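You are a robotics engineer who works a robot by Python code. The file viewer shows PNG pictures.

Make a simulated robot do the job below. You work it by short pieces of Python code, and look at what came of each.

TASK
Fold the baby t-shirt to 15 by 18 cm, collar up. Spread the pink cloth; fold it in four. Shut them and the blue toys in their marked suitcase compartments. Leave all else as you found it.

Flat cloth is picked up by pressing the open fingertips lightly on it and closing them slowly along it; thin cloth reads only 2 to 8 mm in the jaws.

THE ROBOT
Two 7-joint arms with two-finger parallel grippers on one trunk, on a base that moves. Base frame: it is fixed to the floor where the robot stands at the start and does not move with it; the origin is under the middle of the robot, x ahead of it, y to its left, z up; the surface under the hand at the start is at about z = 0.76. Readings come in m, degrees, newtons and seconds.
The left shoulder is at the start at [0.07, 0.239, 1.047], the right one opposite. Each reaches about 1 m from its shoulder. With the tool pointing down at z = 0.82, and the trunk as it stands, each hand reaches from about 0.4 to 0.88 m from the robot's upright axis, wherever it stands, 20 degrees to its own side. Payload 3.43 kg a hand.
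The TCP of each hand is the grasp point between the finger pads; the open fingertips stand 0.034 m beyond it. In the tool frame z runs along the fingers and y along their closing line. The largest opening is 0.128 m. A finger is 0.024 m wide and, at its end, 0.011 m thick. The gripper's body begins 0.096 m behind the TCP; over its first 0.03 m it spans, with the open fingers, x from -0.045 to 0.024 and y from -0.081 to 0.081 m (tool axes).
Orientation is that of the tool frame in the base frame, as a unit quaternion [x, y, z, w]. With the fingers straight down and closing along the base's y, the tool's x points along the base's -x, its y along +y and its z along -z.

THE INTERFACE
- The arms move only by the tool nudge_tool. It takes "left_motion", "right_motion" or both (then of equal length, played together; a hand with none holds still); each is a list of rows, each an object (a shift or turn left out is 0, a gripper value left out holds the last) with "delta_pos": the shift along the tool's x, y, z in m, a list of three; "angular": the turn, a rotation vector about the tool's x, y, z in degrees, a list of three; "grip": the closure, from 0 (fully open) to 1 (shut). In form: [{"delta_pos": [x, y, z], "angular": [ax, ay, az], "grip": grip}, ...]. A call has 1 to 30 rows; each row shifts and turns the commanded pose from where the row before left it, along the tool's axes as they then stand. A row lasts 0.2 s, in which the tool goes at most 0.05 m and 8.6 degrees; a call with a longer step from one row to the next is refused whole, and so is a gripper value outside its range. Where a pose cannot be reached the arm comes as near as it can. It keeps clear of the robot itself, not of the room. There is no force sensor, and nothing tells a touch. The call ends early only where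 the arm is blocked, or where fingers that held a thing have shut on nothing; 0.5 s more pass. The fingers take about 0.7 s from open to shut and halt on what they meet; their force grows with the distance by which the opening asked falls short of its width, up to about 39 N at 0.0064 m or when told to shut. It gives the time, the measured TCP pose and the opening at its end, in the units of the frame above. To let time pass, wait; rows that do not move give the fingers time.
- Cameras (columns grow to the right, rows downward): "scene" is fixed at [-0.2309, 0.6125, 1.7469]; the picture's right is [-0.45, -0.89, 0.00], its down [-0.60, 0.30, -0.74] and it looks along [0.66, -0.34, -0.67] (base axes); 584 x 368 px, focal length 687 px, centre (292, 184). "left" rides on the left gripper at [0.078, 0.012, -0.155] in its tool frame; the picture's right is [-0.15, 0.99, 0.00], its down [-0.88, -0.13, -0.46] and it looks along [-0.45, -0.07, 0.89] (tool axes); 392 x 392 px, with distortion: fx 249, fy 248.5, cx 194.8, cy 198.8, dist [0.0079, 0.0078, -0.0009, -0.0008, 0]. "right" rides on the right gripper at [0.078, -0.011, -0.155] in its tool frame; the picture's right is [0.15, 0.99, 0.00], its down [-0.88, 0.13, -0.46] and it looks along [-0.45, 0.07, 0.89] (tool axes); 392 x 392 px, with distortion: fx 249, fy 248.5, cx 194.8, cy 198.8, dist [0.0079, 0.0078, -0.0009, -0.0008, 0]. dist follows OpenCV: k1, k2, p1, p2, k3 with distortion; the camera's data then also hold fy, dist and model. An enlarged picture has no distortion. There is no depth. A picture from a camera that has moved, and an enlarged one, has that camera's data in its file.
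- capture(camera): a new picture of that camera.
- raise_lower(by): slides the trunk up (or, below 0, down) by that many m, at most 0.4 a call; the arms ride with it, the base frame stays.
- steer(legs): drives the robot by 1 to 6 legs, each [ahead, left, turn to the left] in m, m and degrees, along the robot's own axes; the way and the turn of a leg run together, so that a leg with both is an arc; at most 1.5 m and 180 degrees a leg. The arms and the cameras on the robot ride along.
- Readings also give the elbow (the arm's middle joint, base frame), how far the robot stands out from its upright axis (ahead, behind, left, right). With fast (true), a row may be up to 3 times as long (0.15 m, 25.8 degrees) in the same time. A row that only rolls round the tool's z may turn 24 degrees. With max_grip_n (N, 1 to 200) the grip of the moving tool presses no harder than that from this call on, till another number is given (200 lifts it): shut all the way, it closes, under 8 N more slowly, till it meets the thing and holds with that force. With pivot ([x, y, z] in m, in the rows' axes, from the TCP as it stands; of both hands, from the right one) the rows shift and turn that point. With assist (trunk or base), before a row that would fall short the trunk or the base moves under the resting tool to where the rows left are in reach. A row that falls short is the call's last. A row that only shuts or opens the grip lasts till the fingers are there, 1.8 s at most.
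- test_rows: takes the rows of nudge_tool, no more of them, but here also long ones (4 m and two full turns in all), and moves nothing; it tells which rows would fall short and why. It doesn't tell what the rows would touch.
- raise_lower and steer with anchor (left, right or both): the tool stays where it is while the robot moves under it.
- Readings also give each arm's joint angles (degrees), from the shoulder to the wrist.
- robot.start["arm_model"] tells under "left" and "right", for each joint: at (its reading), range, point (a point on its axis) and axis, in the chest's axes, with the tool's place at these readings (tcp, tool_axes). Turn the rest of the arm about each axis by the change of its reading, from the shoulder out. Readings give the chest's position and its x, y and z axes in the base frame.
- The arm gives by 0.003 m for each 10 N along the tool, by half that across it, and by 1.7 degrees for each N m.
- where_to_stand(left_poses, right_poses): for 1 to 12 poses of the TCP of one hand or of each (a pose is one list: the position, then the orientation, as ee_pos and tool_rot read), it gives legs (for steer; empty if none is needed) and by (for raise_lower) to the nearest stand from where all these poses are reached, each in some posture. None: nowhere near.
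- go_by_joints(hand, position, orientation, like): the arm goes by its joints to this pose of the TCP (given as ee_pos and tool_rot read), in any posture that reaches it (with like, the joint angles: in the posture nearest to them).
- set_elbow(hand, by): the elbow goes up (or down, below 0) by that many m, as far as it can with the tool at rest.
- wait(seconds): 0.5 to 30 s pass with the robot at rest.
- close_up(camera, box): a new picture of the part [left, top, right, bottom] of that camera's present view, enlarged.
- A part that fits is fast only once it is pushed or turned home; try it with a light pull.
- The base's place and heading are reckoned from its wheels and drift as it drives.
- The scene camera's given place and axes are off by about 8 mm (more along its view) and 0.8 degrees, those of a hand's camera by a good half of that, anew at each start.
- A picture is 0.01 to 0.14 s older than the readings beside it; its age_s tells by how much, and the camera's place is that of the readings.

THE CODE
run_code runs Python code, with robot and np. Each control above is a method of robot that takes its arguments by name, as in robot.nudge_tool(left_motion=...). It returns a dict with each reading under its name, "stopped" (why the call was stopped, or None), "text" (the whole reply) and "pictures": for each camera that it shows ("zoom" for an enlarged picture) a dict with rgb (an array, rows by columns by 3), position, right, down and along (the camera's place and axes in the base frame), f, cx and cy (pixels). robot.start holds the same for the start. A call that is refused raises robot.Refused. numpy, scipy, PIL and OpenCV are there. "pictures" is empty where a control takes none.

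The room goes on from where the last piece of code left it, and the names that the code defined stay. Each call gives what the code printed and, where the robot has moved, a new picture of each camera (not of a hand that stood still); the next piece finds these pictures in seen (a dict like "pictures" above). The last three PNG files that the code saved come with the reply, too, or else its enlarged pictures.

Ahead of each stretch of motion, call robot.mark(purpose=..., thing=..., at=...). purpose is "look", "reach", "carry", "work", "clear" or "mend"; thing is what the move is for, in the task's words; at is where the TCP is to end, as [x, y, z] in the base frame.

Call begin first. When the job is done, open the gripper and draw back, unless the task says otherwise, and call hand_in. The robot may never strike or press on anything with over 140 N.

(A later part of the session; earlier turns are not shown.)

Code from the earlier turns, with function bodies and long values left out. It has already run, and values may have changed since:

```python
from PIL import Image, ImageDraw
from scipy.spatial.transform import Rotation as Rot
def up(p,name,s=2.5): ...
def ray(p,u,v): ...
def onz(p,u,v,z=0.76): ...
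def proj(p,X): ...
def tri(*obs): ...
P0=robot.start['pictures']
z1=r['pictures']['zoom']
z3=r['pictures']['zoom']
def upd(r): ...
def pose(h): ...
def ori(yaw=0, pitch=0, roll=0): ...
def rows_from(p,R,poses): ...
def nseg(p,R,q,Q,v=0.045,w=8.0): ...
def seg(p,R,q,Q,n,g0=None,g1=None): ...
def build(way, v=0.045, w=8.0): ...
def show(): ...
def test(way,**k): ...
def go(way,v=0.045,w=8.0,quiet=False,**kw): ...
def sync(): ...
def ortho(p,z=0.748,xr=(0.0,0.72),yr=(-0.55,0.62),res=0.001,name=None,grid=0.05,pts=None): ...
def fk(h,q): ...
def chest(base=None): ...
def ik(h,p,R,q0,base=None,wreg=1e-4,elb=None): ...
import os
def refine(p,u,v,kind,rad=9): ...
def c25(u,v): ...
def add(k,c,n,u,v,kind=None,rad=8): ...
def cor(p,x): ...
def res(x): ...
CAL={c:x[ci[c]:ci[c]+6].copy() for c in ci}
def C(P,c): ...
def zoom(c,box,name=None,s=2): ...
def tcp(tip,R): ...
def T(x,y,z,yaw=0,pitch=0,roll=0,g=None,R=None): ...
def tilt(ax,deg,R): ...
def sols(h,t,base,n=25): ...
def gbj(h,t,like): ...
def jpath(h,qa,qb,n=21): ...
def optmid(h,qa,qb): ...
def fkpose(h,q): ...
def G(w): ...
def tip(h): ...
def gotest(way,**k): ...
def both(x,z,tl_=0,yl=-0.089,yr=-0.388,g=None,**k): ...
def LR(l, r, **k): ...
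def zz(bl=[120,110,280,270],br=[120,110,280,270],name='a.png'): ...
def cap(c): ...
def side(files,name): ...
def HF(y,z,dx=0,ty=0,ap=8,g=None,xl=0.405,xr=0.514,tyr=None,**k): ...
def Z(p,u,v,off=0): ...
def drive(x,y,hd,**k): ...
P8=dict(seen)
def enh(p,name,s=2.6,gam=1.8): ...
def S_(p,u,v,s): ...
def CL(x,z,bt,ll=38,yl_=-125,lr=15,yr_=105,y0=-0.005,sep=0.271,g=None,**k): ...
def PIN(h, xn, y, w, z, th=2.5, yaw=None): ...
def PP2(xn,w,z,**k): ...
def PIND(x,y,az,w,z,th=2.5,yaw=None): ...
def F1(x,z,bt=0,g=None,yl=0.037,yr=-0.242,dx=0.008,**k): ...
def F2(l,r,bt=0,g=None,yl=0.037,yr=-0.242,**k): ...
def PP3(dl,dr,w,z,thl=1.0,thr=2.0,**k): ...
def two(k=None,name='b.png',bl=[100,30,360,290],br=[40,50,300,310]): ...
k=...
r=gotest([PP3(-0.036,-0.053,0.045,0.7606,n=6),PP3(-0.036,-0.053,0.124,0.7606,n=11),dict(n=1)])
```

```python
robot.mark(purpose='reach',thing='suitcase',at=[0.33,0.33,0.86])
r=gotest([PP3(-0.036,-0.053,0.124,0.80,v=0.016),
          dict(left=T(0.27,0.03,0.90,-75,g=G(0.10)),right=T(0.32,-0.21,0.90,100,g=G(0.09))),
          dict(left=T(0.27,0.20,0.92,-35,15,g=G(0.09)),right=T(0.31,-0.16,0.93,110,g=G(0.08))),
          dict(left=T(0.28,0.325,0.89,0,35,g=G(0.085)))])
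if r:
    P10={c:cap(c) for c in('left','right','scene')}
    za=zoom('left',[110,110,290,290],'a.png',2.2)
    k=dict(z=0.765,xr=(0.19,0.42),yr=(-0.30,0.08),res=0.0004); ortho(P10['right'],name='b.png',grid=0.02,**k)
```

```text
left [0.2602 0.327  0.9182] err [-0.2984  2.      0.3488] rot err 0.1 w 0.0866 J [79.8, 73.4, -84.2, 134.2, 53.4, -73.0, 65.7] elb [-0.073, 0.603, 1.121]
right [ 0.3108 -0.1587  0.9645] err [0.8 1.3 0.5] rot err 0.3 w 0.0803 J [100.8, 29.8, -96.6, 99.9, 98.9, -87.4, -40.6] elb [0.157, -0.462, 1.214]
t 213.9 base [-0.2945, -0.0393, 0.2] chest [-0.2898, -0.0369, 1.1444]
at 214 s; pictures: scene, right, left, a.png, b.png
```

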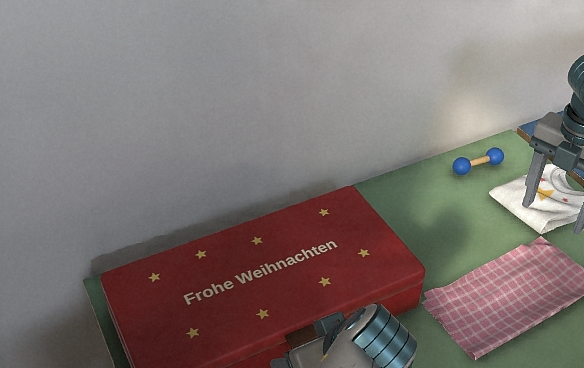

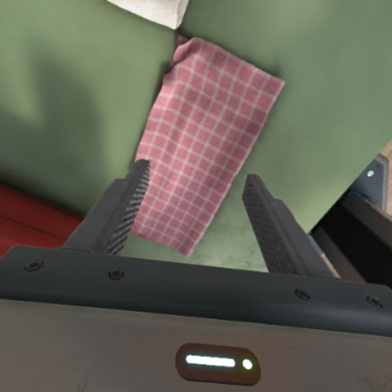

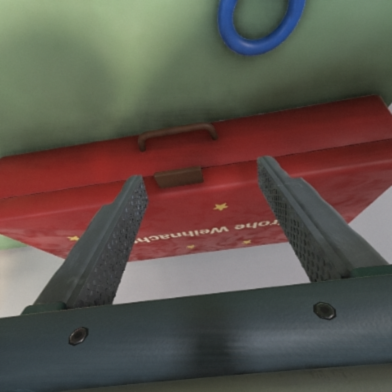

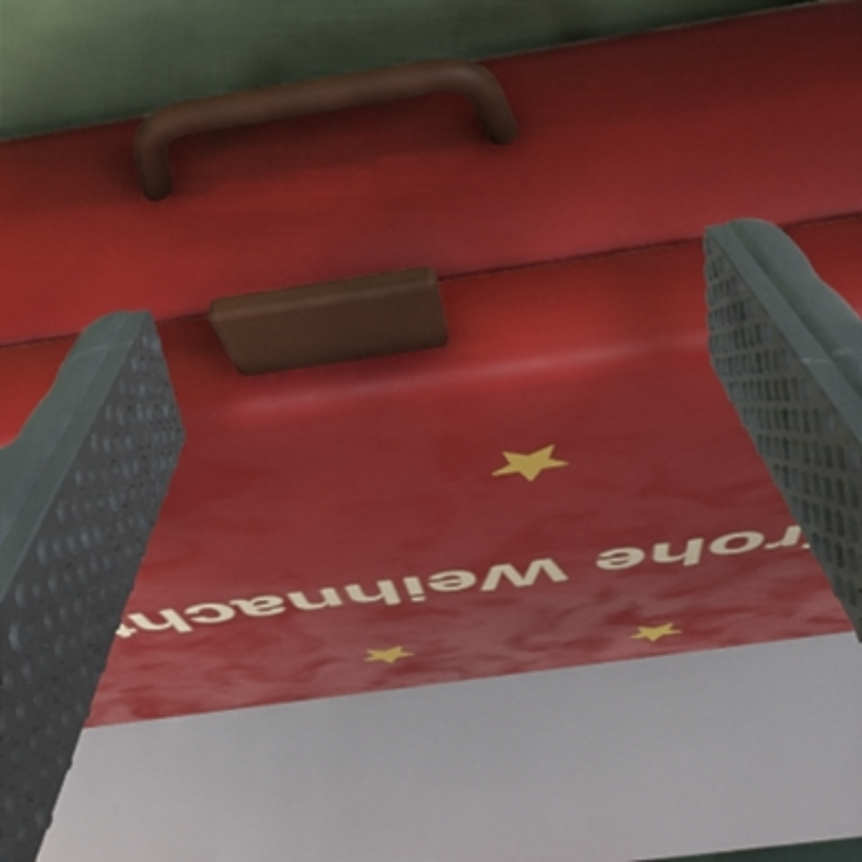

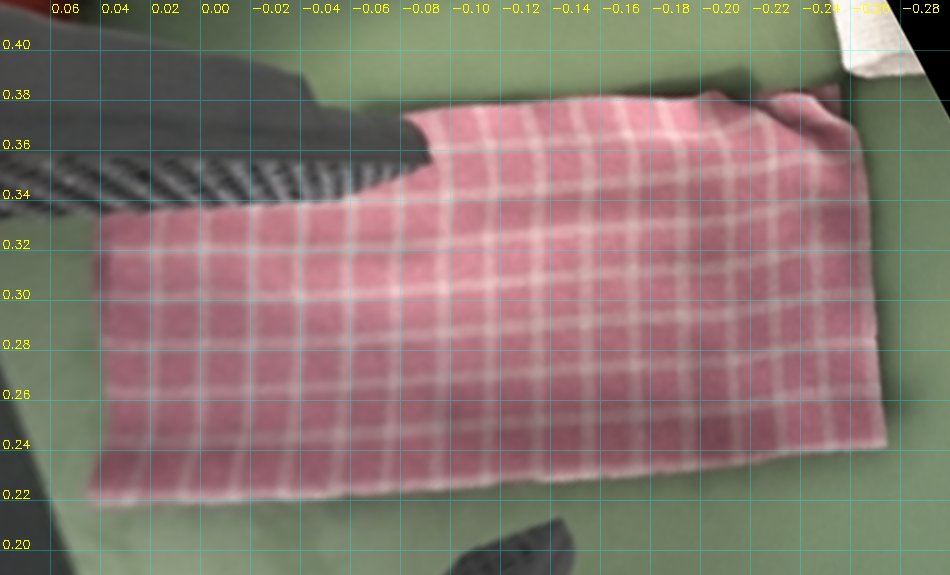

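```python
tz=za
sc=zoom('scene',[270,305,350,368],'b.png',2)
L0=C(P0,'left'); z3c=cor(z3,CAL['left']); z1c=cor(z1,CAL['scene']); L8=C(P8,'left')
up(z3,'c.png',2.5)
for n,a_,b_,c_ in(('front-right',(209,309),(44,126),(304,334)),('front-left',(436,278),(100,118),(291,312))):
    print(n,tri(S_(tz,*a_,2.2),(z3c,*b_)))
print('root-right',tri(S_(tz,240,375,2.2),(z3c,55,156)),'root-left',tri(S_(tz,447,345,2.2),(z3c,107,146)))
print('star E',tri(S_(tz,530,463,2.2),(z3c,134,196)))
S0=C(P0,'scene')
for n,(u,v) in dict(backR=(350,186),backL=(100,274),frontR=(425,269)).items(): print(n,onz(S0,u,v,0.856))
print('back edge from left',onz(P10['left'],200,252,0.857),onz(L0,200,249,0.857),onz(C(P0,'right'),280,170,0.857))
```

```text
front-right (array([0.3311, 0.2755, 0.8435]), [0.0008, 0.0008])
front-left (array([0.3327, 0.3267, 0.8424]), [0.0003, 0.0003])
root-right (array([0.3571, 0.2756, 0.8457]), [0.001, 0.001]) root-left (array([0.3562, 0.3261, 0.8457]), [0.0001, 0.0001])
star E (array([0.4022, 0.3416, 0.8578]), [0.0011, 0.0011])
backR [0.5986 0.0604 0.856 ]
backL [0.5991 0.5481 0.856 ]
frontR [0.3599 0.0546 0.856 ]
back edge from left [0.5989 0.2949 0.857 ] [0.6054 0.4507 0.857 ] [0.6091 0.1977 0.857 ]
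at 214 s; pictures: b.png, c.png
```

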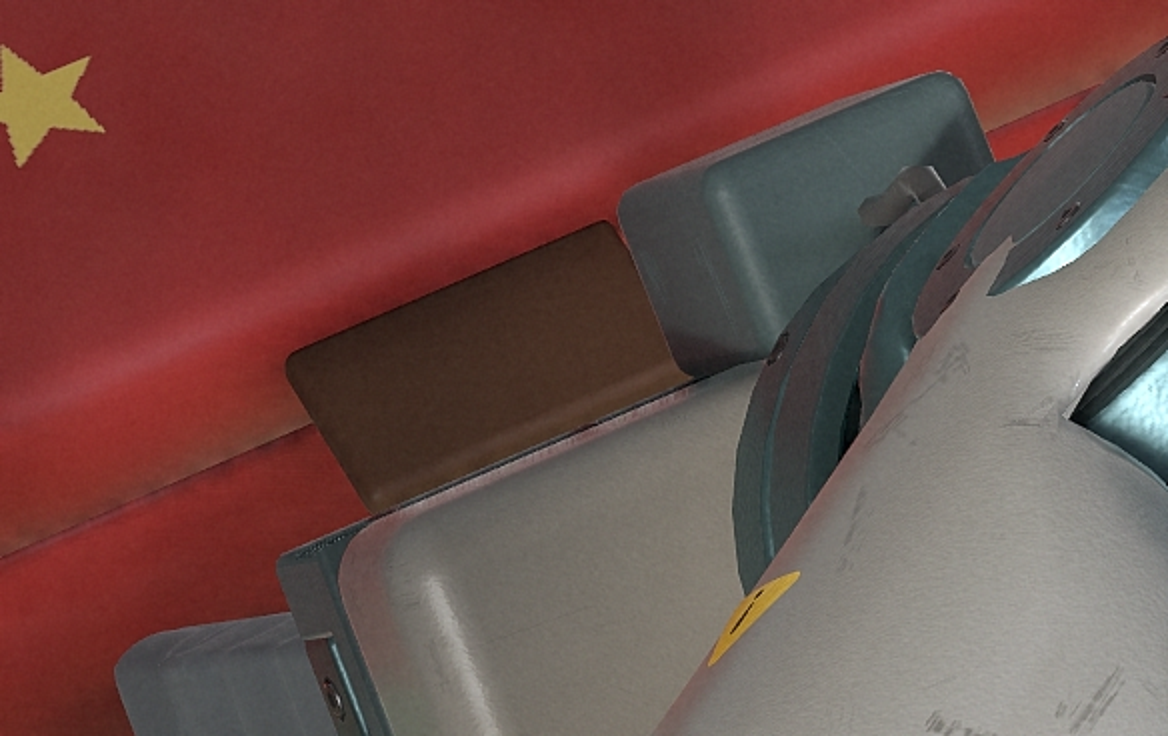

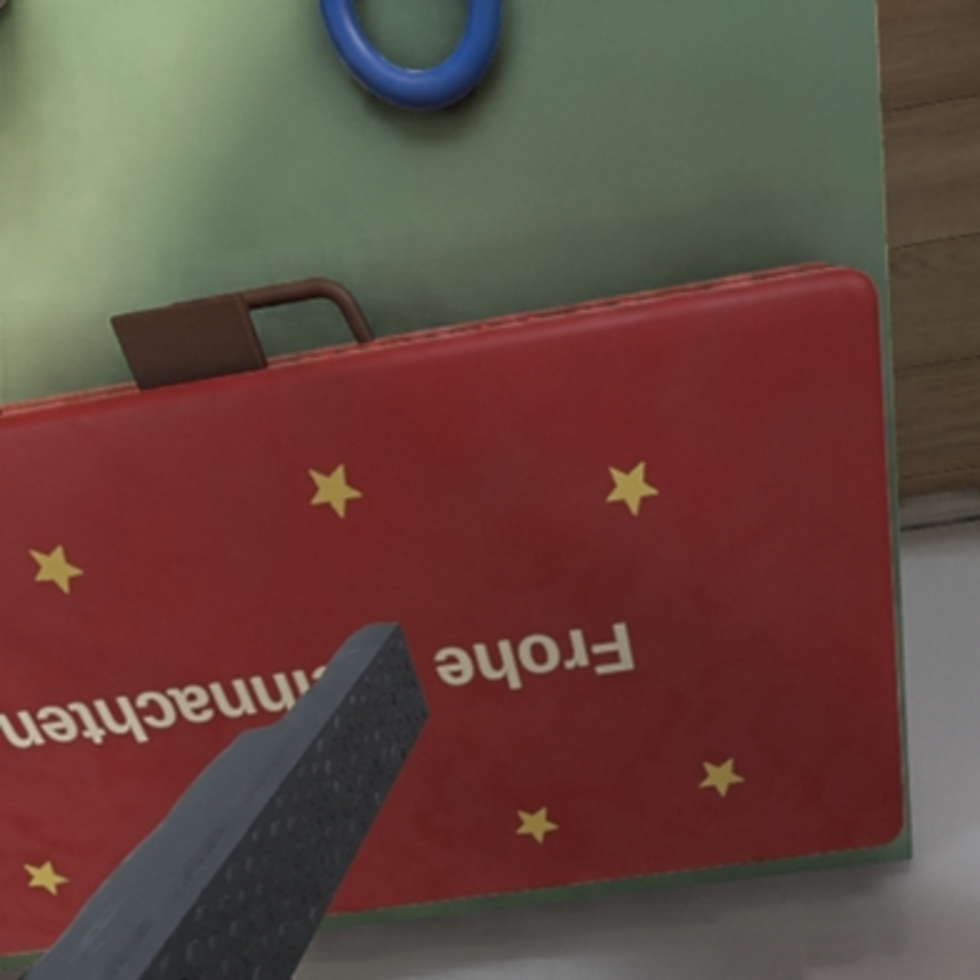

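```python
def onx(p,u,v,x):
    o,d=ray(p,u,v); return o+d*(x-o[0])/d[0]
print('seam',onx(*S_(tz,560,260,2.2),0.3565),onx(*S_(sc,150,495,2),0.3565))
HX,HZ=0.604,0.830
def lidpt(phi,dx=0.345-0.604,dz=0.8415-0.830):
    a=np.radians(phi); return HX+dx*np.cos(a)+dz*np.sin(a), HZ-dx*np.sin(a)+dz*np.cos(a)
def LID(phi,p,g=None,**k):
    x,z=lidpt(phi); return dict(left=T(x,0.2995,z,0,p,g=g),**k)
arc=[LID(0,55),LID(10,48),LID(20,45),LID(40,45),LID(60,45),LID(80,45),LID(100,47)]
test([dict(left=T(0.325,0.2995,0.856,0,52,g=G(0.075)))]+arc)
r=gotest([dict(left=T(0.325,0.2995,0.856,0,52,g=G(0.075)),v=0.02),LID(0,55,v=0.01)])
_=zoom('left',[110,110,290,290],'a.png',2)
```

```text
seam [0.3565 0.3557 0.8264] [0.3565 0.3436 0.823 ]
19 rows: every row is in reach
left [0.3161 0.3008 0.8615] err [-1.0488  1.3     0.4984] rot err 0.2 w 0.0747 J [64.9, 67.6, -88.0, 130.9, 12.7, -64.2, 83.5] elb [-0.049, 0.585, 1.066]
right [ 0.3109 -0.1592  0.9646] err [0.9 0.8 0.6] rot err 0.3 w 0.0803 J [100.6, 29.9, -96.7, 99.9, 98.7, -87.2, -40.6] elb [0.158, -0.463, 1.215]
t 215.8 base [-0.2945, -0.0393, 0.2] chest [-0.2898, -0.0369, 1.1471]
at 216 s; pictures: scene, left, a.png
```

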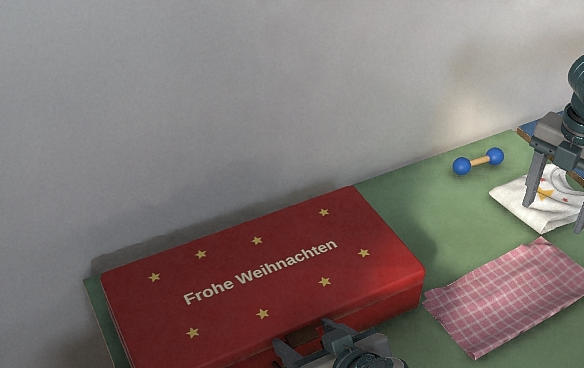

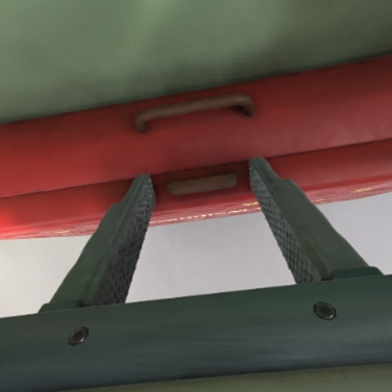

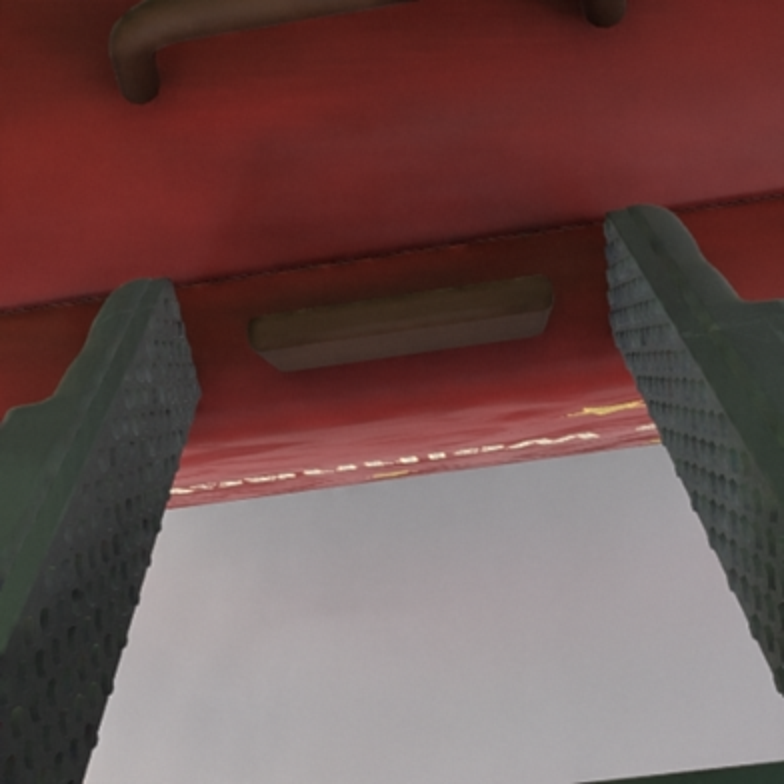

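```python
HZ=0.826
def lidpt(phi,dx=0.346-0.604,dz=0.8415-0.826):
    a=np.radians(phi); return HX+dx*np.cos(a)+dz*np.sin(a), HZ-dx*np.sin(a)+dz*np.cos(a)
robot.mark(purpose='work',thing='suitcase',at=[0.635,0.30,1.105])
r=go([LID(0,55,g=G(0.058)),dict(left=(None,None,1))],max_grip_n=25)
r=go([LID(6,51,v=0.005)])
_=zoom('left',[60,60,330,330],'a.png',2)
```

```text
left [0.3173 0.3014 0.862 ] err [-0.8488  1.9     0.9984] rot err 0.4 w 0.0496 J [65.0, 67.5, -87.8, 130.6, 13.3, -64.3, 83.2] elb [-0.048, 0.585, 1.067]
right [ 0.3107 -0.1592  0.9647] err [0.7 0.8 0.7] rot err 0.3 w 0.0803 J [100.6, 29.9, -96.7, 99.9, 98.7, -87.2, -40.7] elb [0.158, -0.463, 1.215]
t 217.1 base [-0.2945, -0.0393, 0.2] chest [-0.2902, -0.037, 1.1471]
left [0.3223 0.3013 0.8899] err [-0.3106  1.8     0.1197] rot err 0.6 w 0.05 J [70.5, 67.5, -86.0, 130.6, 25.9, -66.2, 77.4] elb [-0.041, 0.585, 1.085]
right [ 0.3111 -0.1593  0.9646] err [1.1 0.7 0.6] rot err 0.2 w 0.0803 J [100.7, 29.9, -96.7, 100.0, 98.7, -87.2, -40.6] elb [0.157, -0.463, 1.215]
t 218.8 base [-0.2944, -0.0393, 0.2] chest [-0.2894, -0.0369, 1.1471]
at 219 s; pictures: scene, left, a.png
```

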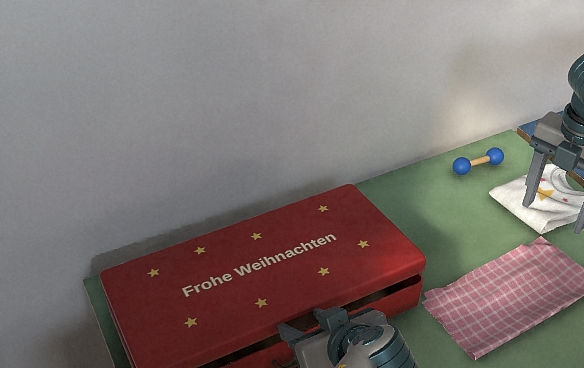

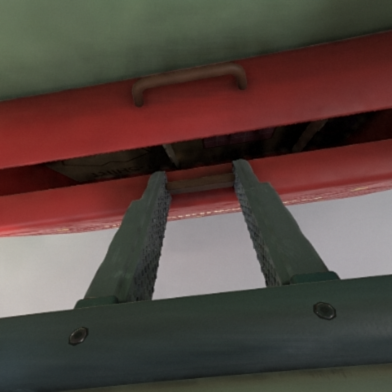

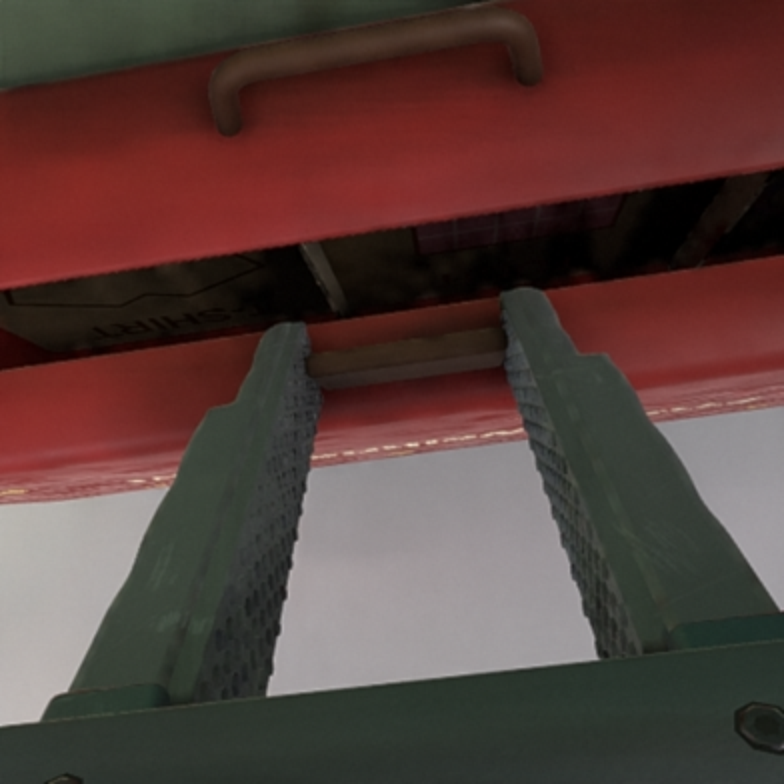

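```python
r=gotest([LID(p,pp,v=0.025) for p,pp in((11,47),(16,44),(22,42),(28,42),(34,42),(41,42),(48,42),(55,42))])
_=zoom('left',[60,20,330,290],'a.png',2); c=zoom('scene',[80,130,440,368],'b.png',2)
```

```text
left [0.4456 0.3008 1.0715] err [-0.3637  1.3     0.0014] rot err 0.6 w 0.05 J [93.7, 54.4, -78.8, 103.9, 63.8, -76.1, 50.4] elb [0.05, 0.531, 1.171]
right [ 0.3111 -0.1594  0.9644] err [1.1 0.6 0.4] rot err 0.2 w 0.0803 J [100.8, 29.9, -96.9, 100.1, 98.8, -87.1, -40.6] elb [0.157, -0.463, 1.216]
t 222.1 base [-0.2944, -0.0393, 0.2] chest [-0.2889, -0.0371, 1.1467]
at 222 s; pictures: scene, left, a.png, b.png
```

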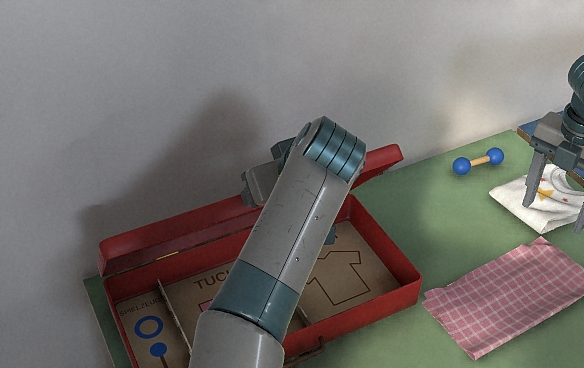

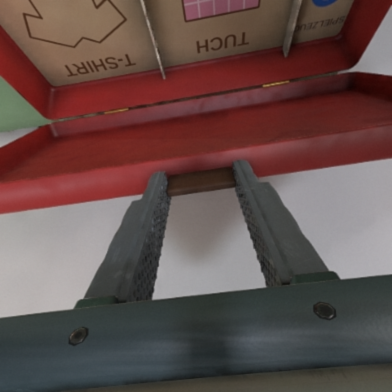

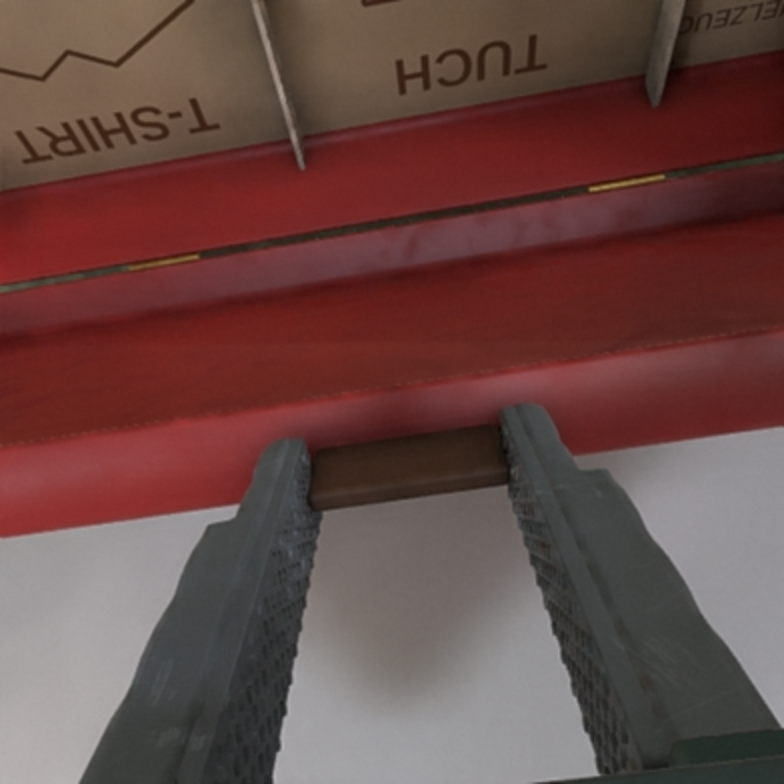

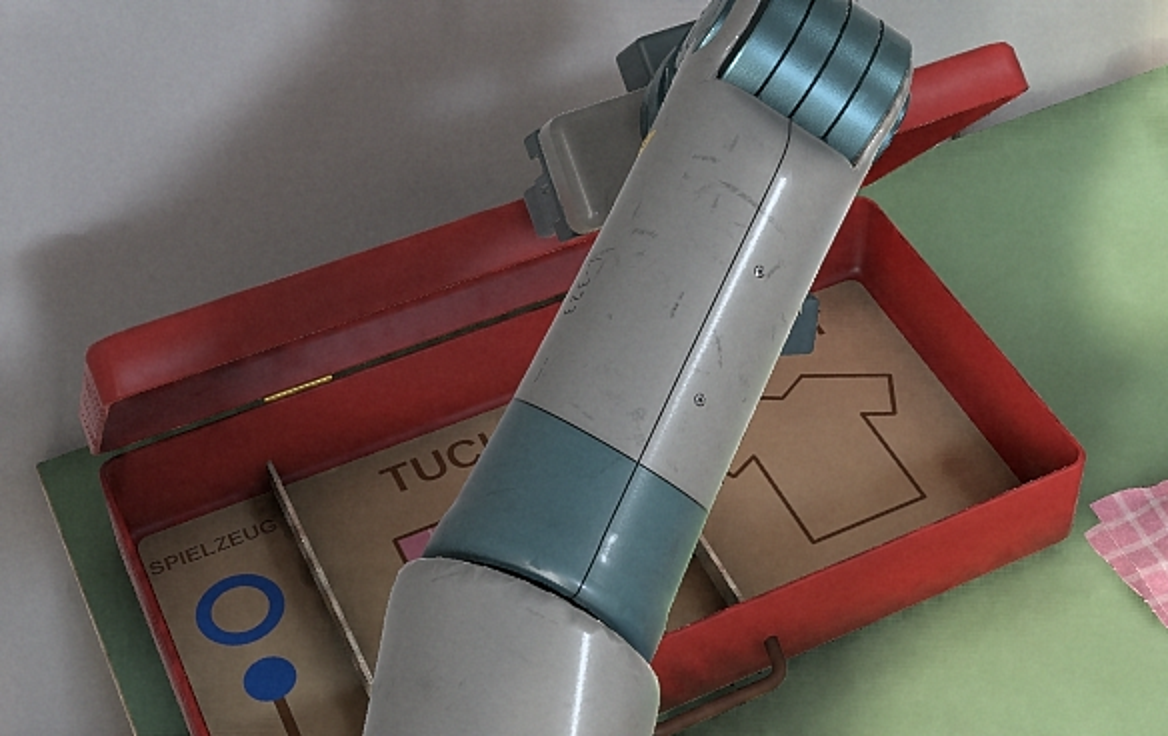

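```python
zl=_
h1=tri(S_(zl,589,189,2),S_(c,331,379,2)); h2=tri(S_(zl,664,178,2),S_(c,265,400,2)); print(h1,h2)
print('div2 top',tri(S_(zl,655,106,2),S_(c,270,462,2)))
zt=tri(S_(zl,655,106,2),S_(c,270,462,2))[0][2]
print('div1',onz(*S_(zl,303,168,2),zt),onz(*S_(c,738,600,2),zt))
print('floor T',tri(S_(zl,545,66,2),S_(c,380,470,2)))
for n,uv in dict(fr=(1082,462),br=(866,198),bl=(101,470)).items(): print(n,onz(*S_(c,*uv,2),0.825))
for n,uv in dict(fr=(1020,482),br=(855,281),bl=(138,540)).items(): print('floor',n,onz(*S_(c,*uv,2),0.765))
```

```text
(array([0.6071, 0.4093, 0.8337]), [0.0006, 0.0006]) (array([0.6074, 0.4487, 0.8349]), [0.0003, 0.0003])
div2 top (array([0.6026, 0.4536, 0.7887]), [0.0004, 0.0004])
div1 [0.6026 0.2563 0.7887] [0.3922 0.2577 0.7887]
floor T (array([0.5818, 0.3951, 0.7708]), [0.0004, 0.0004])
fr [0.3643 0.0552 0.825 ]
br [0.6067 0.0513 0.825 ]
bl [0.6077 0.5452 0.825 ]
floor fr [0.4068 0.0605 0.765 ]
floor br [0.5959 0.0619 0.765 ]
floor bl [0.6014 0.5364 0.765 ]
at 222 s; pictures: none, as the robot has not moved
```

```python
HX,HZ=0.607,0.8275
def lidpt(phi,dx=0.346-0.607,dz=0.8415-0.8275):
    a=np.radians(phi); return HX+dx*np.cos(a)+dz*np.sin(a), HZ-dx*np.sin(a)+dz*np.cos(a)
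r=gotest([LID(p,pp,v=0.022) for p,pp in((61,42),(68,42),(75,42),(82,42),(88,42))]+[LID(93,42,v=0.012),LID(98,43,v=0.008)])
_=zoom('left',[60,20,330,290],'a.png',2)
```

```text
left [0.6334 0.3007 1.1149] err [-0.6     1.2     6.0224] rot err 0.3 w 0.05 J [96.8, 31.0, -77.5, 53.6, 68.6, -66.3, 23.5] elb [0.156, 0.395, 1.2]
right [ 0.3107 -0.1599  0.9647] err [0.7 0.1 0.7] rot err 0.3 w 0.0803 J [100.8, 29.9, -96.9, 100.1, 98.7, -87.1, -40.5] elb [0.157, -0.463, 1.216]
t 225.7 base [-0.2944, -0.0393, 0.2] chest [-0.2894, -0.0378, 1.147]
at 226 s; pictures: scene, left, a.png
```

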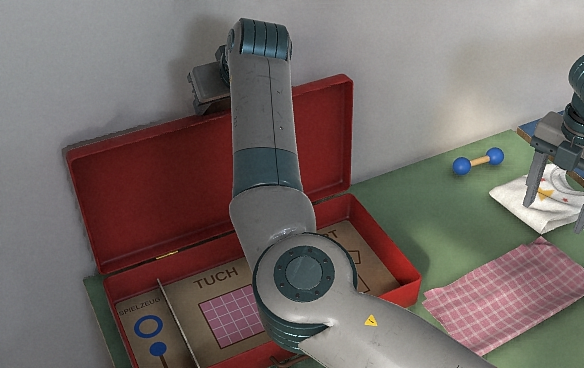

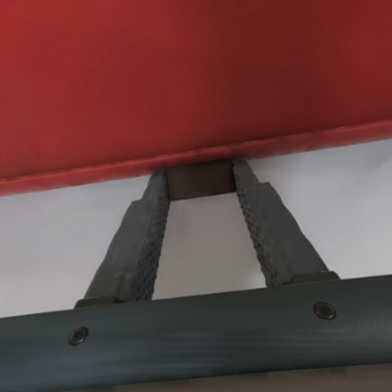

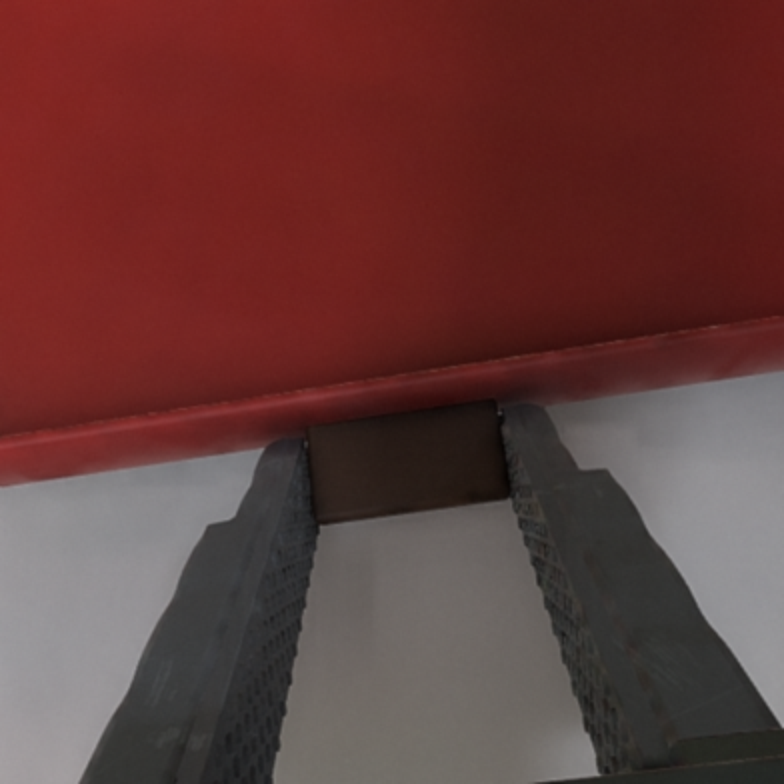

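```python
def LID2(phi,p,dz=0.0065,g=None,**k):
    x,z=lidpt(phi); return dict(left=T(x,0.2995,z+dz,0,p,g=g),**k)
r=gotest([LID2(99,43,v=0.004),LID2(102.5,44,v=0.004)])
print(tip('left'))
```

```text
left [0.6531 0.3007 1.1118] err [-0.4405  1.2     1.5593] rot err 0.5 w 0.05 J [96.5, 27.9, -76.8, 46.9, 68.9, -64.2, 19.7] elb [0.166, 0.374, 1.199]
right [ 0.311  -0.1597  0.9647] err [1.  0.3 0.7] rot err 0.3 w 0.0803 J [100.9, 30.0, -96.9, 100.2, 98.8, -87.1, -40.4] elb [0.157, -0.463, 1.217]
t 227.3 base [-0.2945, -0.0393, 0.2] chest [-0.2883, -0.0375, 1.147]
[0.6765 0.3006 1.0872]
at 227 s; pictures: scene, left
```

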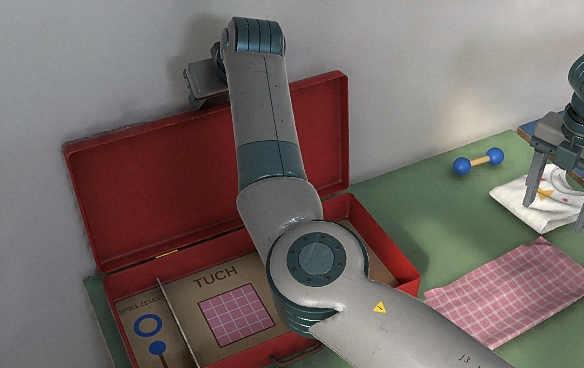

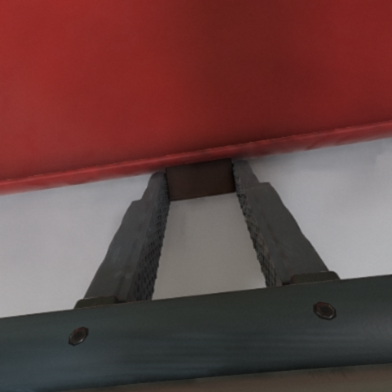

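```python
robot.mark(purpose='clear',thing='suitcase',at=[0.45,0.28,1.10])
r=go([LID2(103.5,44,dz=0.0075),dict(left=(None,None,G(0.08))),dict(left=T(0.645,0.2995,1.115,0,43),v=0.02)],max_grip_n=200)
lid1=zoom('left',[60,20,330,290]); 
robot.mark(purpose='reach',thing='pink cloth',at=[0.25,-0.113,0.796])
r=gotest([dict(left=T(0.52,0.29,1.10,0,30,g=G(0.08))),dict(left=T(0.40,0.25,1.02,0,5,g=G(0.08)))])
```

```text
left [0.6219 0.3008 1.1404] err [0.0879 1.3    0.534 ] rot err 0.4 w 0.0799 J [99.4, 32.4, -78.8, 56.6, 69.4, -68.2, 25.7] elb [0.149, 0.404, 1.2139]
right [ 0.3109 -0.1597  0.9648] err [0.9 0.3 0.8] rot err 0.1 w 0.0803 J [101.0, 30.0, -96.8, 100.1, 98.9, -87.2, -40.5] elb [0.157, -0.463, 1.216]
t 229.0 base [-0.2945, -0.0393, 0.2] chest [-0.2887, -0.0374, 1.1454]
left [0.3961 0.251  1.0547] err [-0.9367  1.      0.8294] rot err 0.2 w 0.0799 J [98.0, 40.6, -80.1, 84.5, 90.9, -101.8, 44.3] elb [0.118, 0.456, 1.2]
right [ 0.3109 -0.1596  0.9646] err [0.9 0.4 0.6] rot err 0.3 w 0.0803 J [100.9, 29.9, -96.8, 100.1, 98.8, -87.1, -40.5] elb [0.157, -0.463, 1.216]
t 230.9 base [-0.2944, -0.0393, 0.2] chest [-0.2888, -0.0374, 1.1466]
at 231 s; pictures: scene, left, 311_zoom.png
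```

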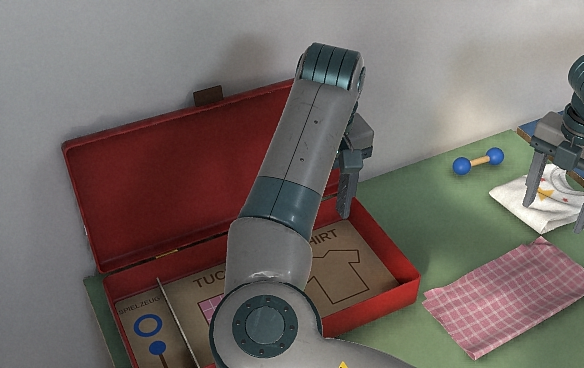

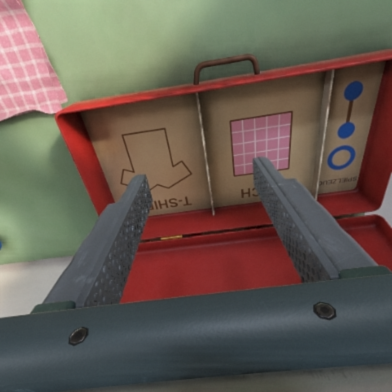

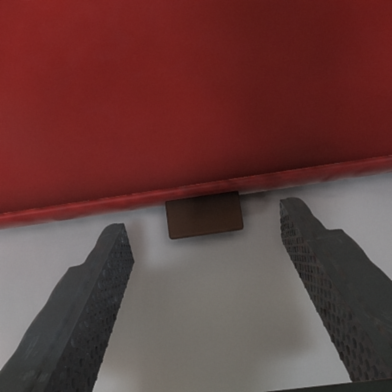

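```python
P11={c:cap(c) for c in('left','scene')}
ortho(P11['left'],z=0.768,xr=(0.32,0.66),yr=(0.02,0.58),res=0.0005,name='a.png',grid=0.02)
ortho(P11['scene'],z=0.768,xr=(0.32,0.66),yr=(0.02,0.58),res=0.0005,name='b.png',grid=0.02)
def SB(x,z,yc,sep=0.102,pt=0,ap=7,g=None,**k):
    # side by side along y, closing along x; pt>0 fingers point forward
    return dict(left=T(x,yc+sep/2,z,R=tilt('y',-pt,tilt('x',-ap,ori(-90))),g=g),right=T(x,yc-sep/2,z,R=tilt('y',-pt,tilt('x',ap,ori(90))),g=g),**k)
for base in((-0.25,0.03,20,1.147),(-0.2,0.03,20,1.147),(-0.2,0.03,28,1.147),(-0.15,0.03,25,1.147)):
    print(base); qq={'left':[90,30,-90,90,90,-90,0],'right':[90,10,-100,70,90,-90,-20]}
    for s in(SB(0.585,0.95,0.355,pt=15),SB(0.42,0.775,0.355,pt=25)):
        for h in('left','right'):
            q,e,el,m=ik(h,s[h][0],s[h][1],qq[h],base); qq[h]=q; print('  ',h,np.round(q),round(e,4),el,round(m))
```

```text
(-0.25, 0.03, 20, 1.147)
   left [ 94.  -4. -86.  10.  96. -77. -97.] 0.0254 [0.1544 0.3632 1.1795] 8
   right [ 96.  -6. -95.  22.  91. -78. -42.] 0.0 [0.2677 0.0421 1.1864] 17
   left [  80.   -3. -140.    2.  156.  -72. -113.] 0.1283 [0.141  0.3792 1.0531] 0
   right [  86.    8. -105.   83.   61.  -72.   13.] 0.0 [ 0.3095 -0.0548  1.1084] 31
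(-0.2, 0.03, 20, 1.147)
   left [ 93.   7. -84.  34.  92. -80. -85.] 0.0 [0.1792 0.4443 1.175 ] 30
   right [ 97.   3. -95.  49.  87. -79. -24.] 0.0 [ 0.3474 -0.022   1.1961] 26
   left [ 72.  38. -84.  97.  66. -63. -51.] 0.0 [0.0218 0.619  1.0446] 47
   right [  86.    7. -106.   91.   59.  -75.   21.] 0.0 [ 0.3583 -0.0495  1.1125] 30
(-0.2, 0.03, 28, 1.147)
   left [ 94. -11. -86.  10.  97. -79. -98.] 0.0139 [0.1693 0.3627 1.1807] 8
   right [ 97.  17. -95.  63.  85. -80. -17.] 0.0 [ 0.3877 -0.0418  1.1984] 35
   left [  80.  -10. -140.    2.  155.  -74. -115.] 0.1391 [0.1552 0.3805 1.0527] 0
   right [  86.   18. -105.   99.   57.  -79.   25.] 0.0 [ 0.3896 -0.0442  1.1077] 36
(-0.15, 0.03, 25, 1.147)
   left [ 92.  10. -84.  49.  91. -80. -77.] 0.0 [0.1835 0.4905 1.1715] 33
   right [ 98.  15. -94.  71.  84. -81.  -9.] 0.0 [ 0.4288 -0.0557  1.2017] 34
   left [ 72.  37. -85. 102.  64. -64. -49.] 0.0 [0.0283 0.6295 1.0405] 42
   right [  85.   12. -104.  102.   56.  -82.   30.] 0.0 [ 0.4241 -0.0347  1.1022] 33
at 231 s; pictures: a.png, b.png
```

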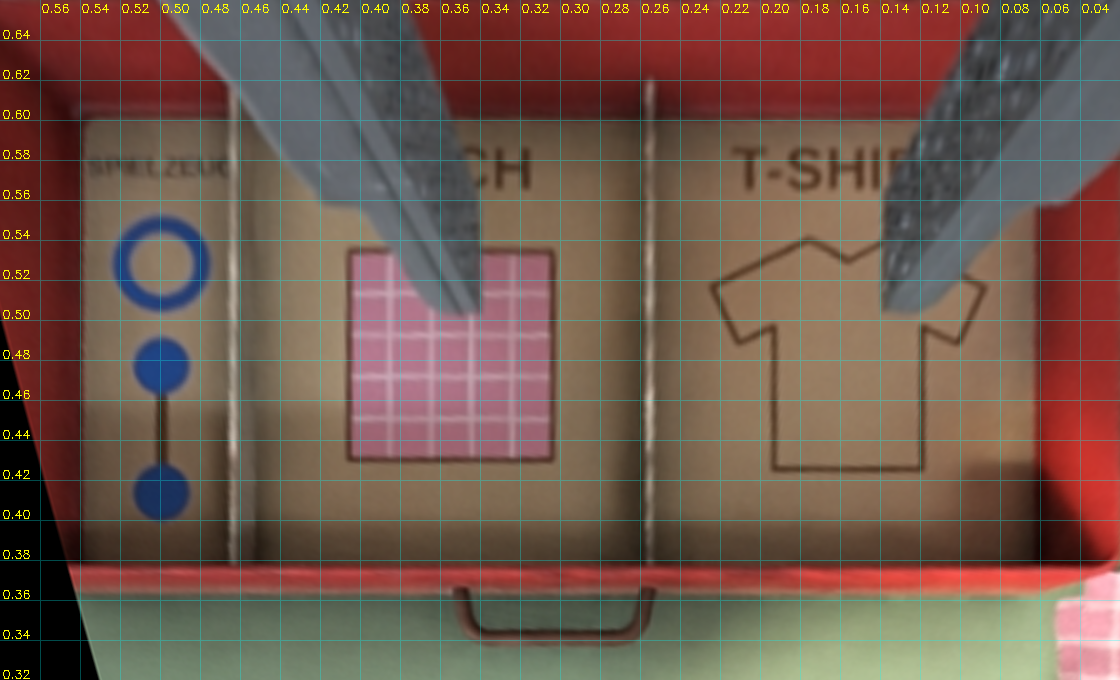

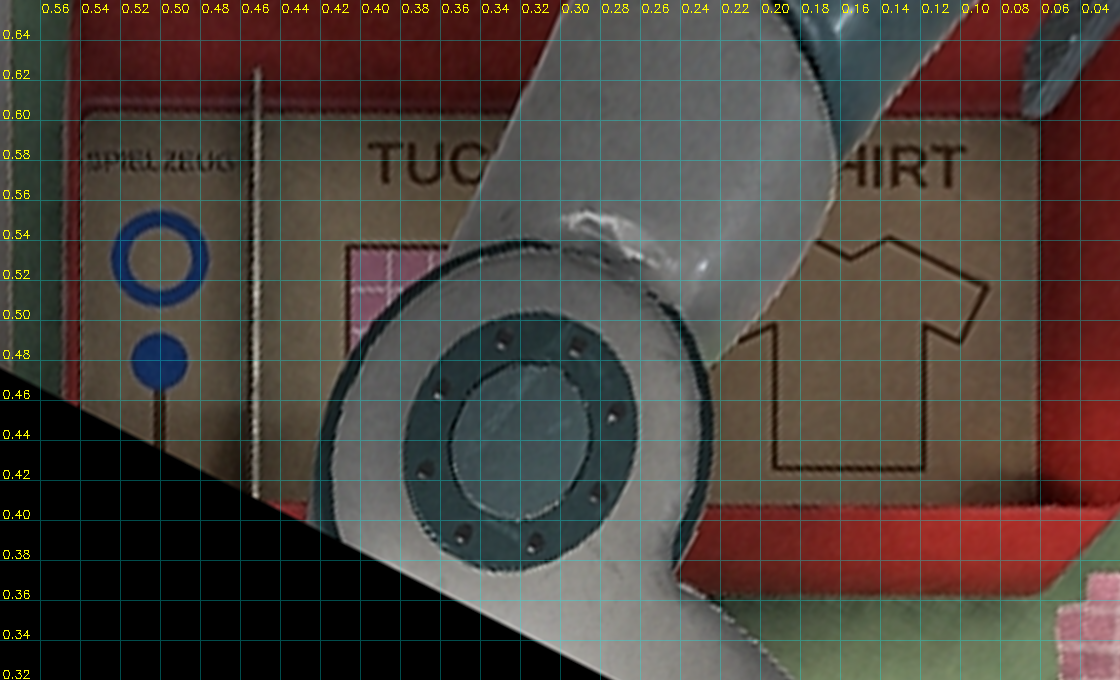

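```python
def PAIR(c,az,z,sep=0.103,ap=7,pt=0,g=None,**k):
    # c: centre (x,y); az: azimuth of the 'forward' direction (left hand is to the left of it); closing along forward
    Rz=Rot.from_euler('z',az,degrees=True); o=Rz.apply([0,sep/2,0]); c=np.array([c[0],c[1],z])
    return dict(left=T(*(c+o),R=Rz*tilt('y',-pt,tilt('x',-ap,ori(-90))),g=g),right=T(*(c-o),R=Rz*tilt('y',-pt,tilt('x',ap,ori(90))),g=g),**k)
cc=(0.3035,-0.1115); az=92.7
s=PAIR(cc,az,0.85,g=G(0.046))
way=[dict(left=T(0.27,0.08,0.92,2,0,g=G(0.05)),right=T(0.37,-0.125,0.89,R=tilt('y',5,ori(175)),g=G(0.05))),
     PAIR(cc,az,0.85,sep=0.125,g=G(0.046)),PAIR(cc,az,0.79),PAIR(cc,az,0.769,v=0.012),PAIR(cc,az,0.7612,v=0.004)]
after=[PAIR(cc,az,0.93),PAIR((0.36,-0.06),40,0.99,pt=5),PAIR((0.45,0.0),-22,1.0,pt=15)]
test(way+after)
robot.mark(purpose='reach',thing='pink cloth',at=[0.248,-0.114,0.796])
r=gotest(way)
if r: _=zz([60,60,340,340],[60,60,340,340])
```

```text
39 rows: every row is in reach
left [ 0.2477 -0.1135  0.7966] err [-0.2182  0.6212  1.6534] rot err 0.2 w 0.0455 J [79.4, 6.9, -94.8, 98.5, 71.4, -86.5, 95.6] elb [0.197, 0.221, 1.065]
right [ 0.36   -0.1093  0.7968] err [ 0.9182 -0.4212  1.8534] rot err 0.1 w 0.0444 J [83.8, 17.8, -97.6, 77.1, 91.9, -83.2, -123.6] elb [0.191, -0.378, 1.098]
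t 235.5 base [-0.2945, -0.0393, 0.2] chest [-0.2893, -0.0384, 1.1469]
at 236 s; pictures: scene, right, left, a.png
```

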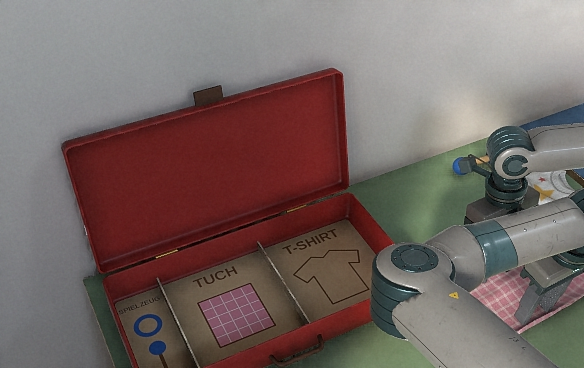

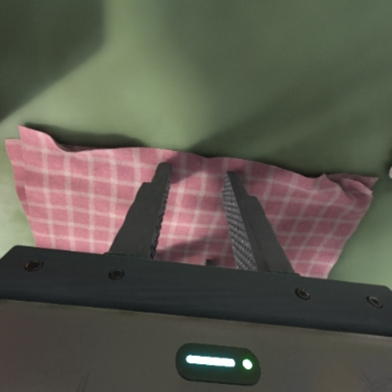

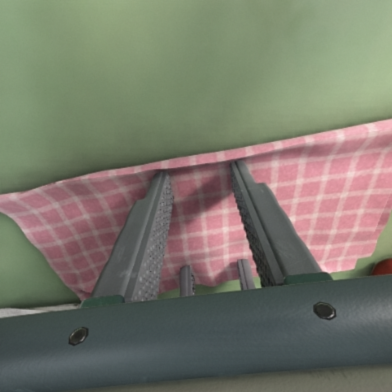

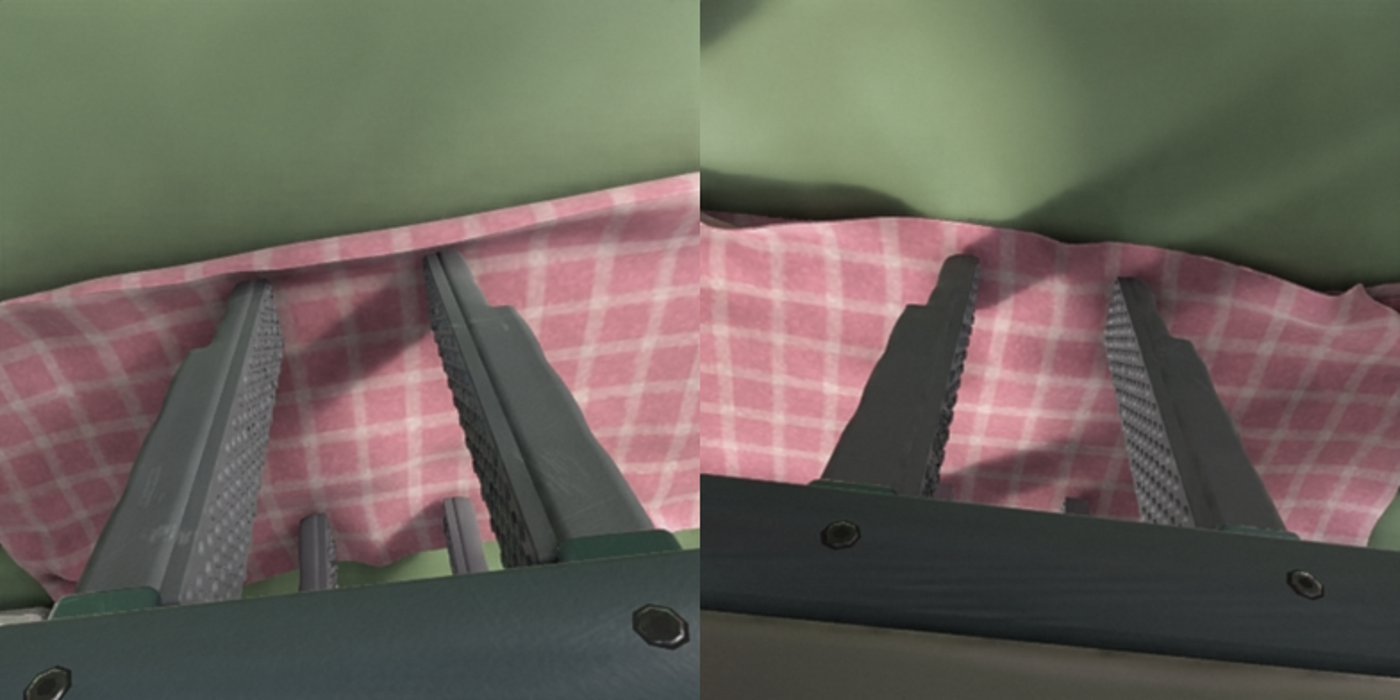

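```python
robot.mark(purpose='work',thing='pink cloth',at=[0.248,-0.114,0.796])
r=go([PAIR(cc,az,0.7608,g=G(0.03),n=2),PAIR(cc,az,0.7606,g=G(0.006),n=4),dict(left=(None,None,1),right=(None,None,1))])
_=zz([130,100,270,240],[130,100,270,240])
```

```text
left [ 0.2473 -0.1141  0.7965] err [-0.6182  0.0212  2.1534] rot err 0.3 w 0.0022 J [79.1, 6.8, -94.8, 98.3, 71.3, -86.4, 95.7] elb [0.197, 0.22, 1.066]
right [ 0.3598 -0.1093  0.7967] err [ 0.7182 -0.4212  2.3534] rot err 0.4 w 0.0089 J [83.8, 17.8, -97.9, 77.2, 91.7, -82.8, -123.5] elb [0.191, -0.377, 1.1]
t 238.4 base [-0.2944, -0.0393, 0.2] chest [-0.2895, -0.0385, 1.1495]
at 239 s; pictures: scene, right, left, a.png
```

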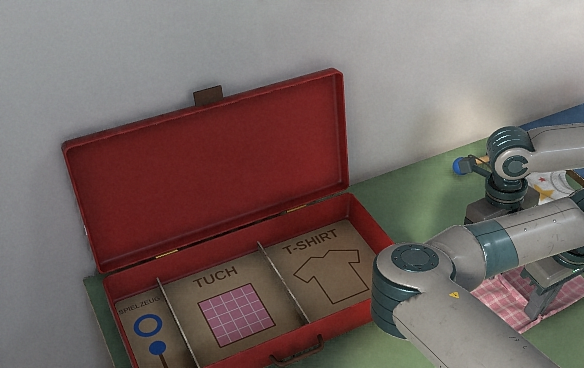

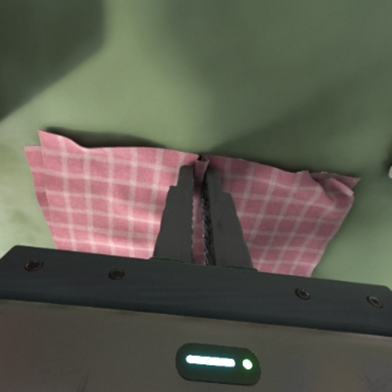

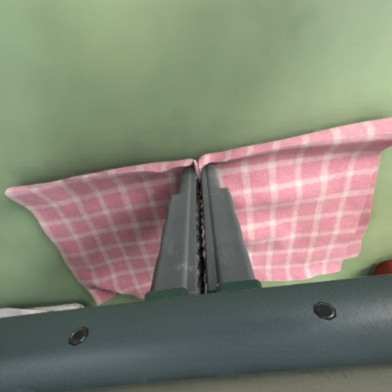

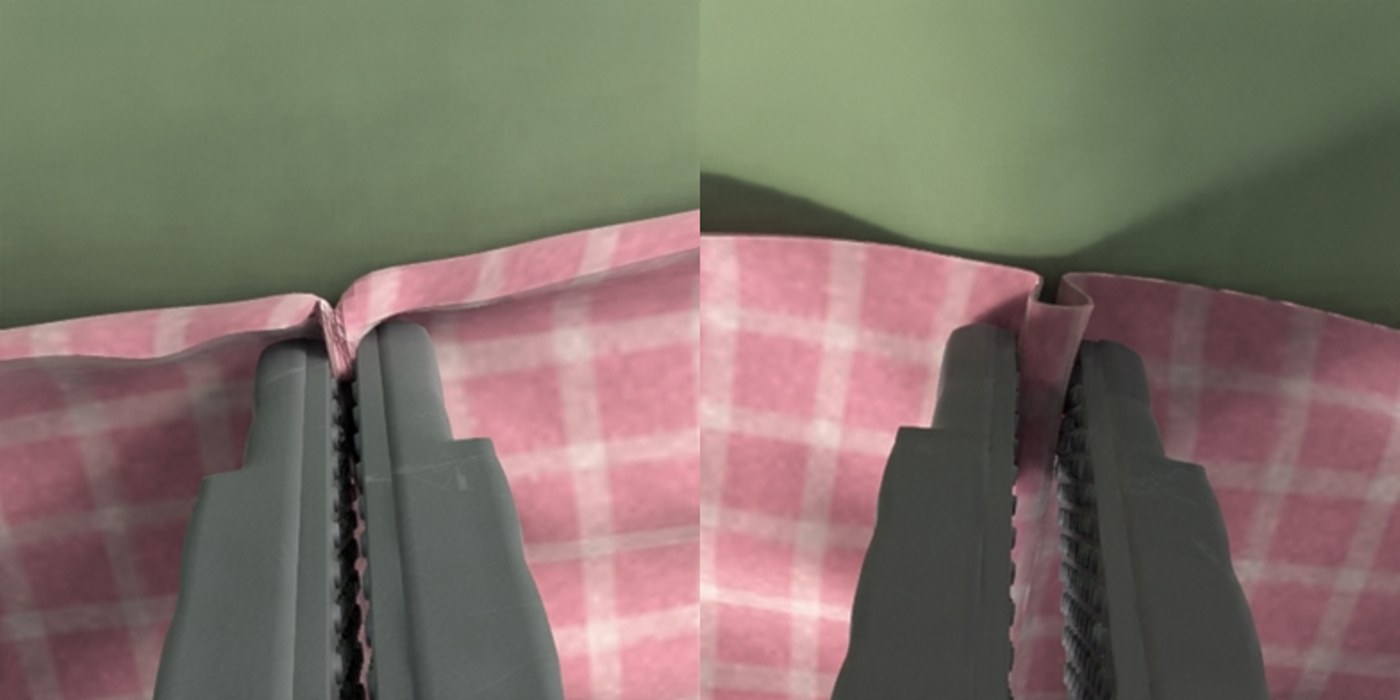

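```python
r=gotest([PAIR(cc,az,0.775,v=0.007),PAIR(cc,az,0.815,v=0.014)])
_=zz([100,60,300,260],[100,60,300,260]); c=zoom('right',[165,125,235,195],'b.png',2)
```

```text
left [ 0.2476 -0.1126  0.8489] err [-0.3182  1.5212  0.1534] rot err 0.3 w 0.0022 J [83.6, 7.3, -91.8, 100.5, 76.2, -89.5, 96.4] elb [0.202, 0.223, 1.098]
right [ 0.3599 -0.1092  0.8499] err [ 0.8182 -0.3212  1.1534] rot err 0.4 w 0.0089 J [88.9, 18.4, -97.7, 79.3, 95.9, -85.7, -122.5] elb [0.193, -0.382, 1.135]
t 241.0 base [-0.2944, -0.0393, 0.2] chest [-0.2885, -0.0385, 1.1471]
at 241 s; pictures: scene, right, left, a.png, b.png
```

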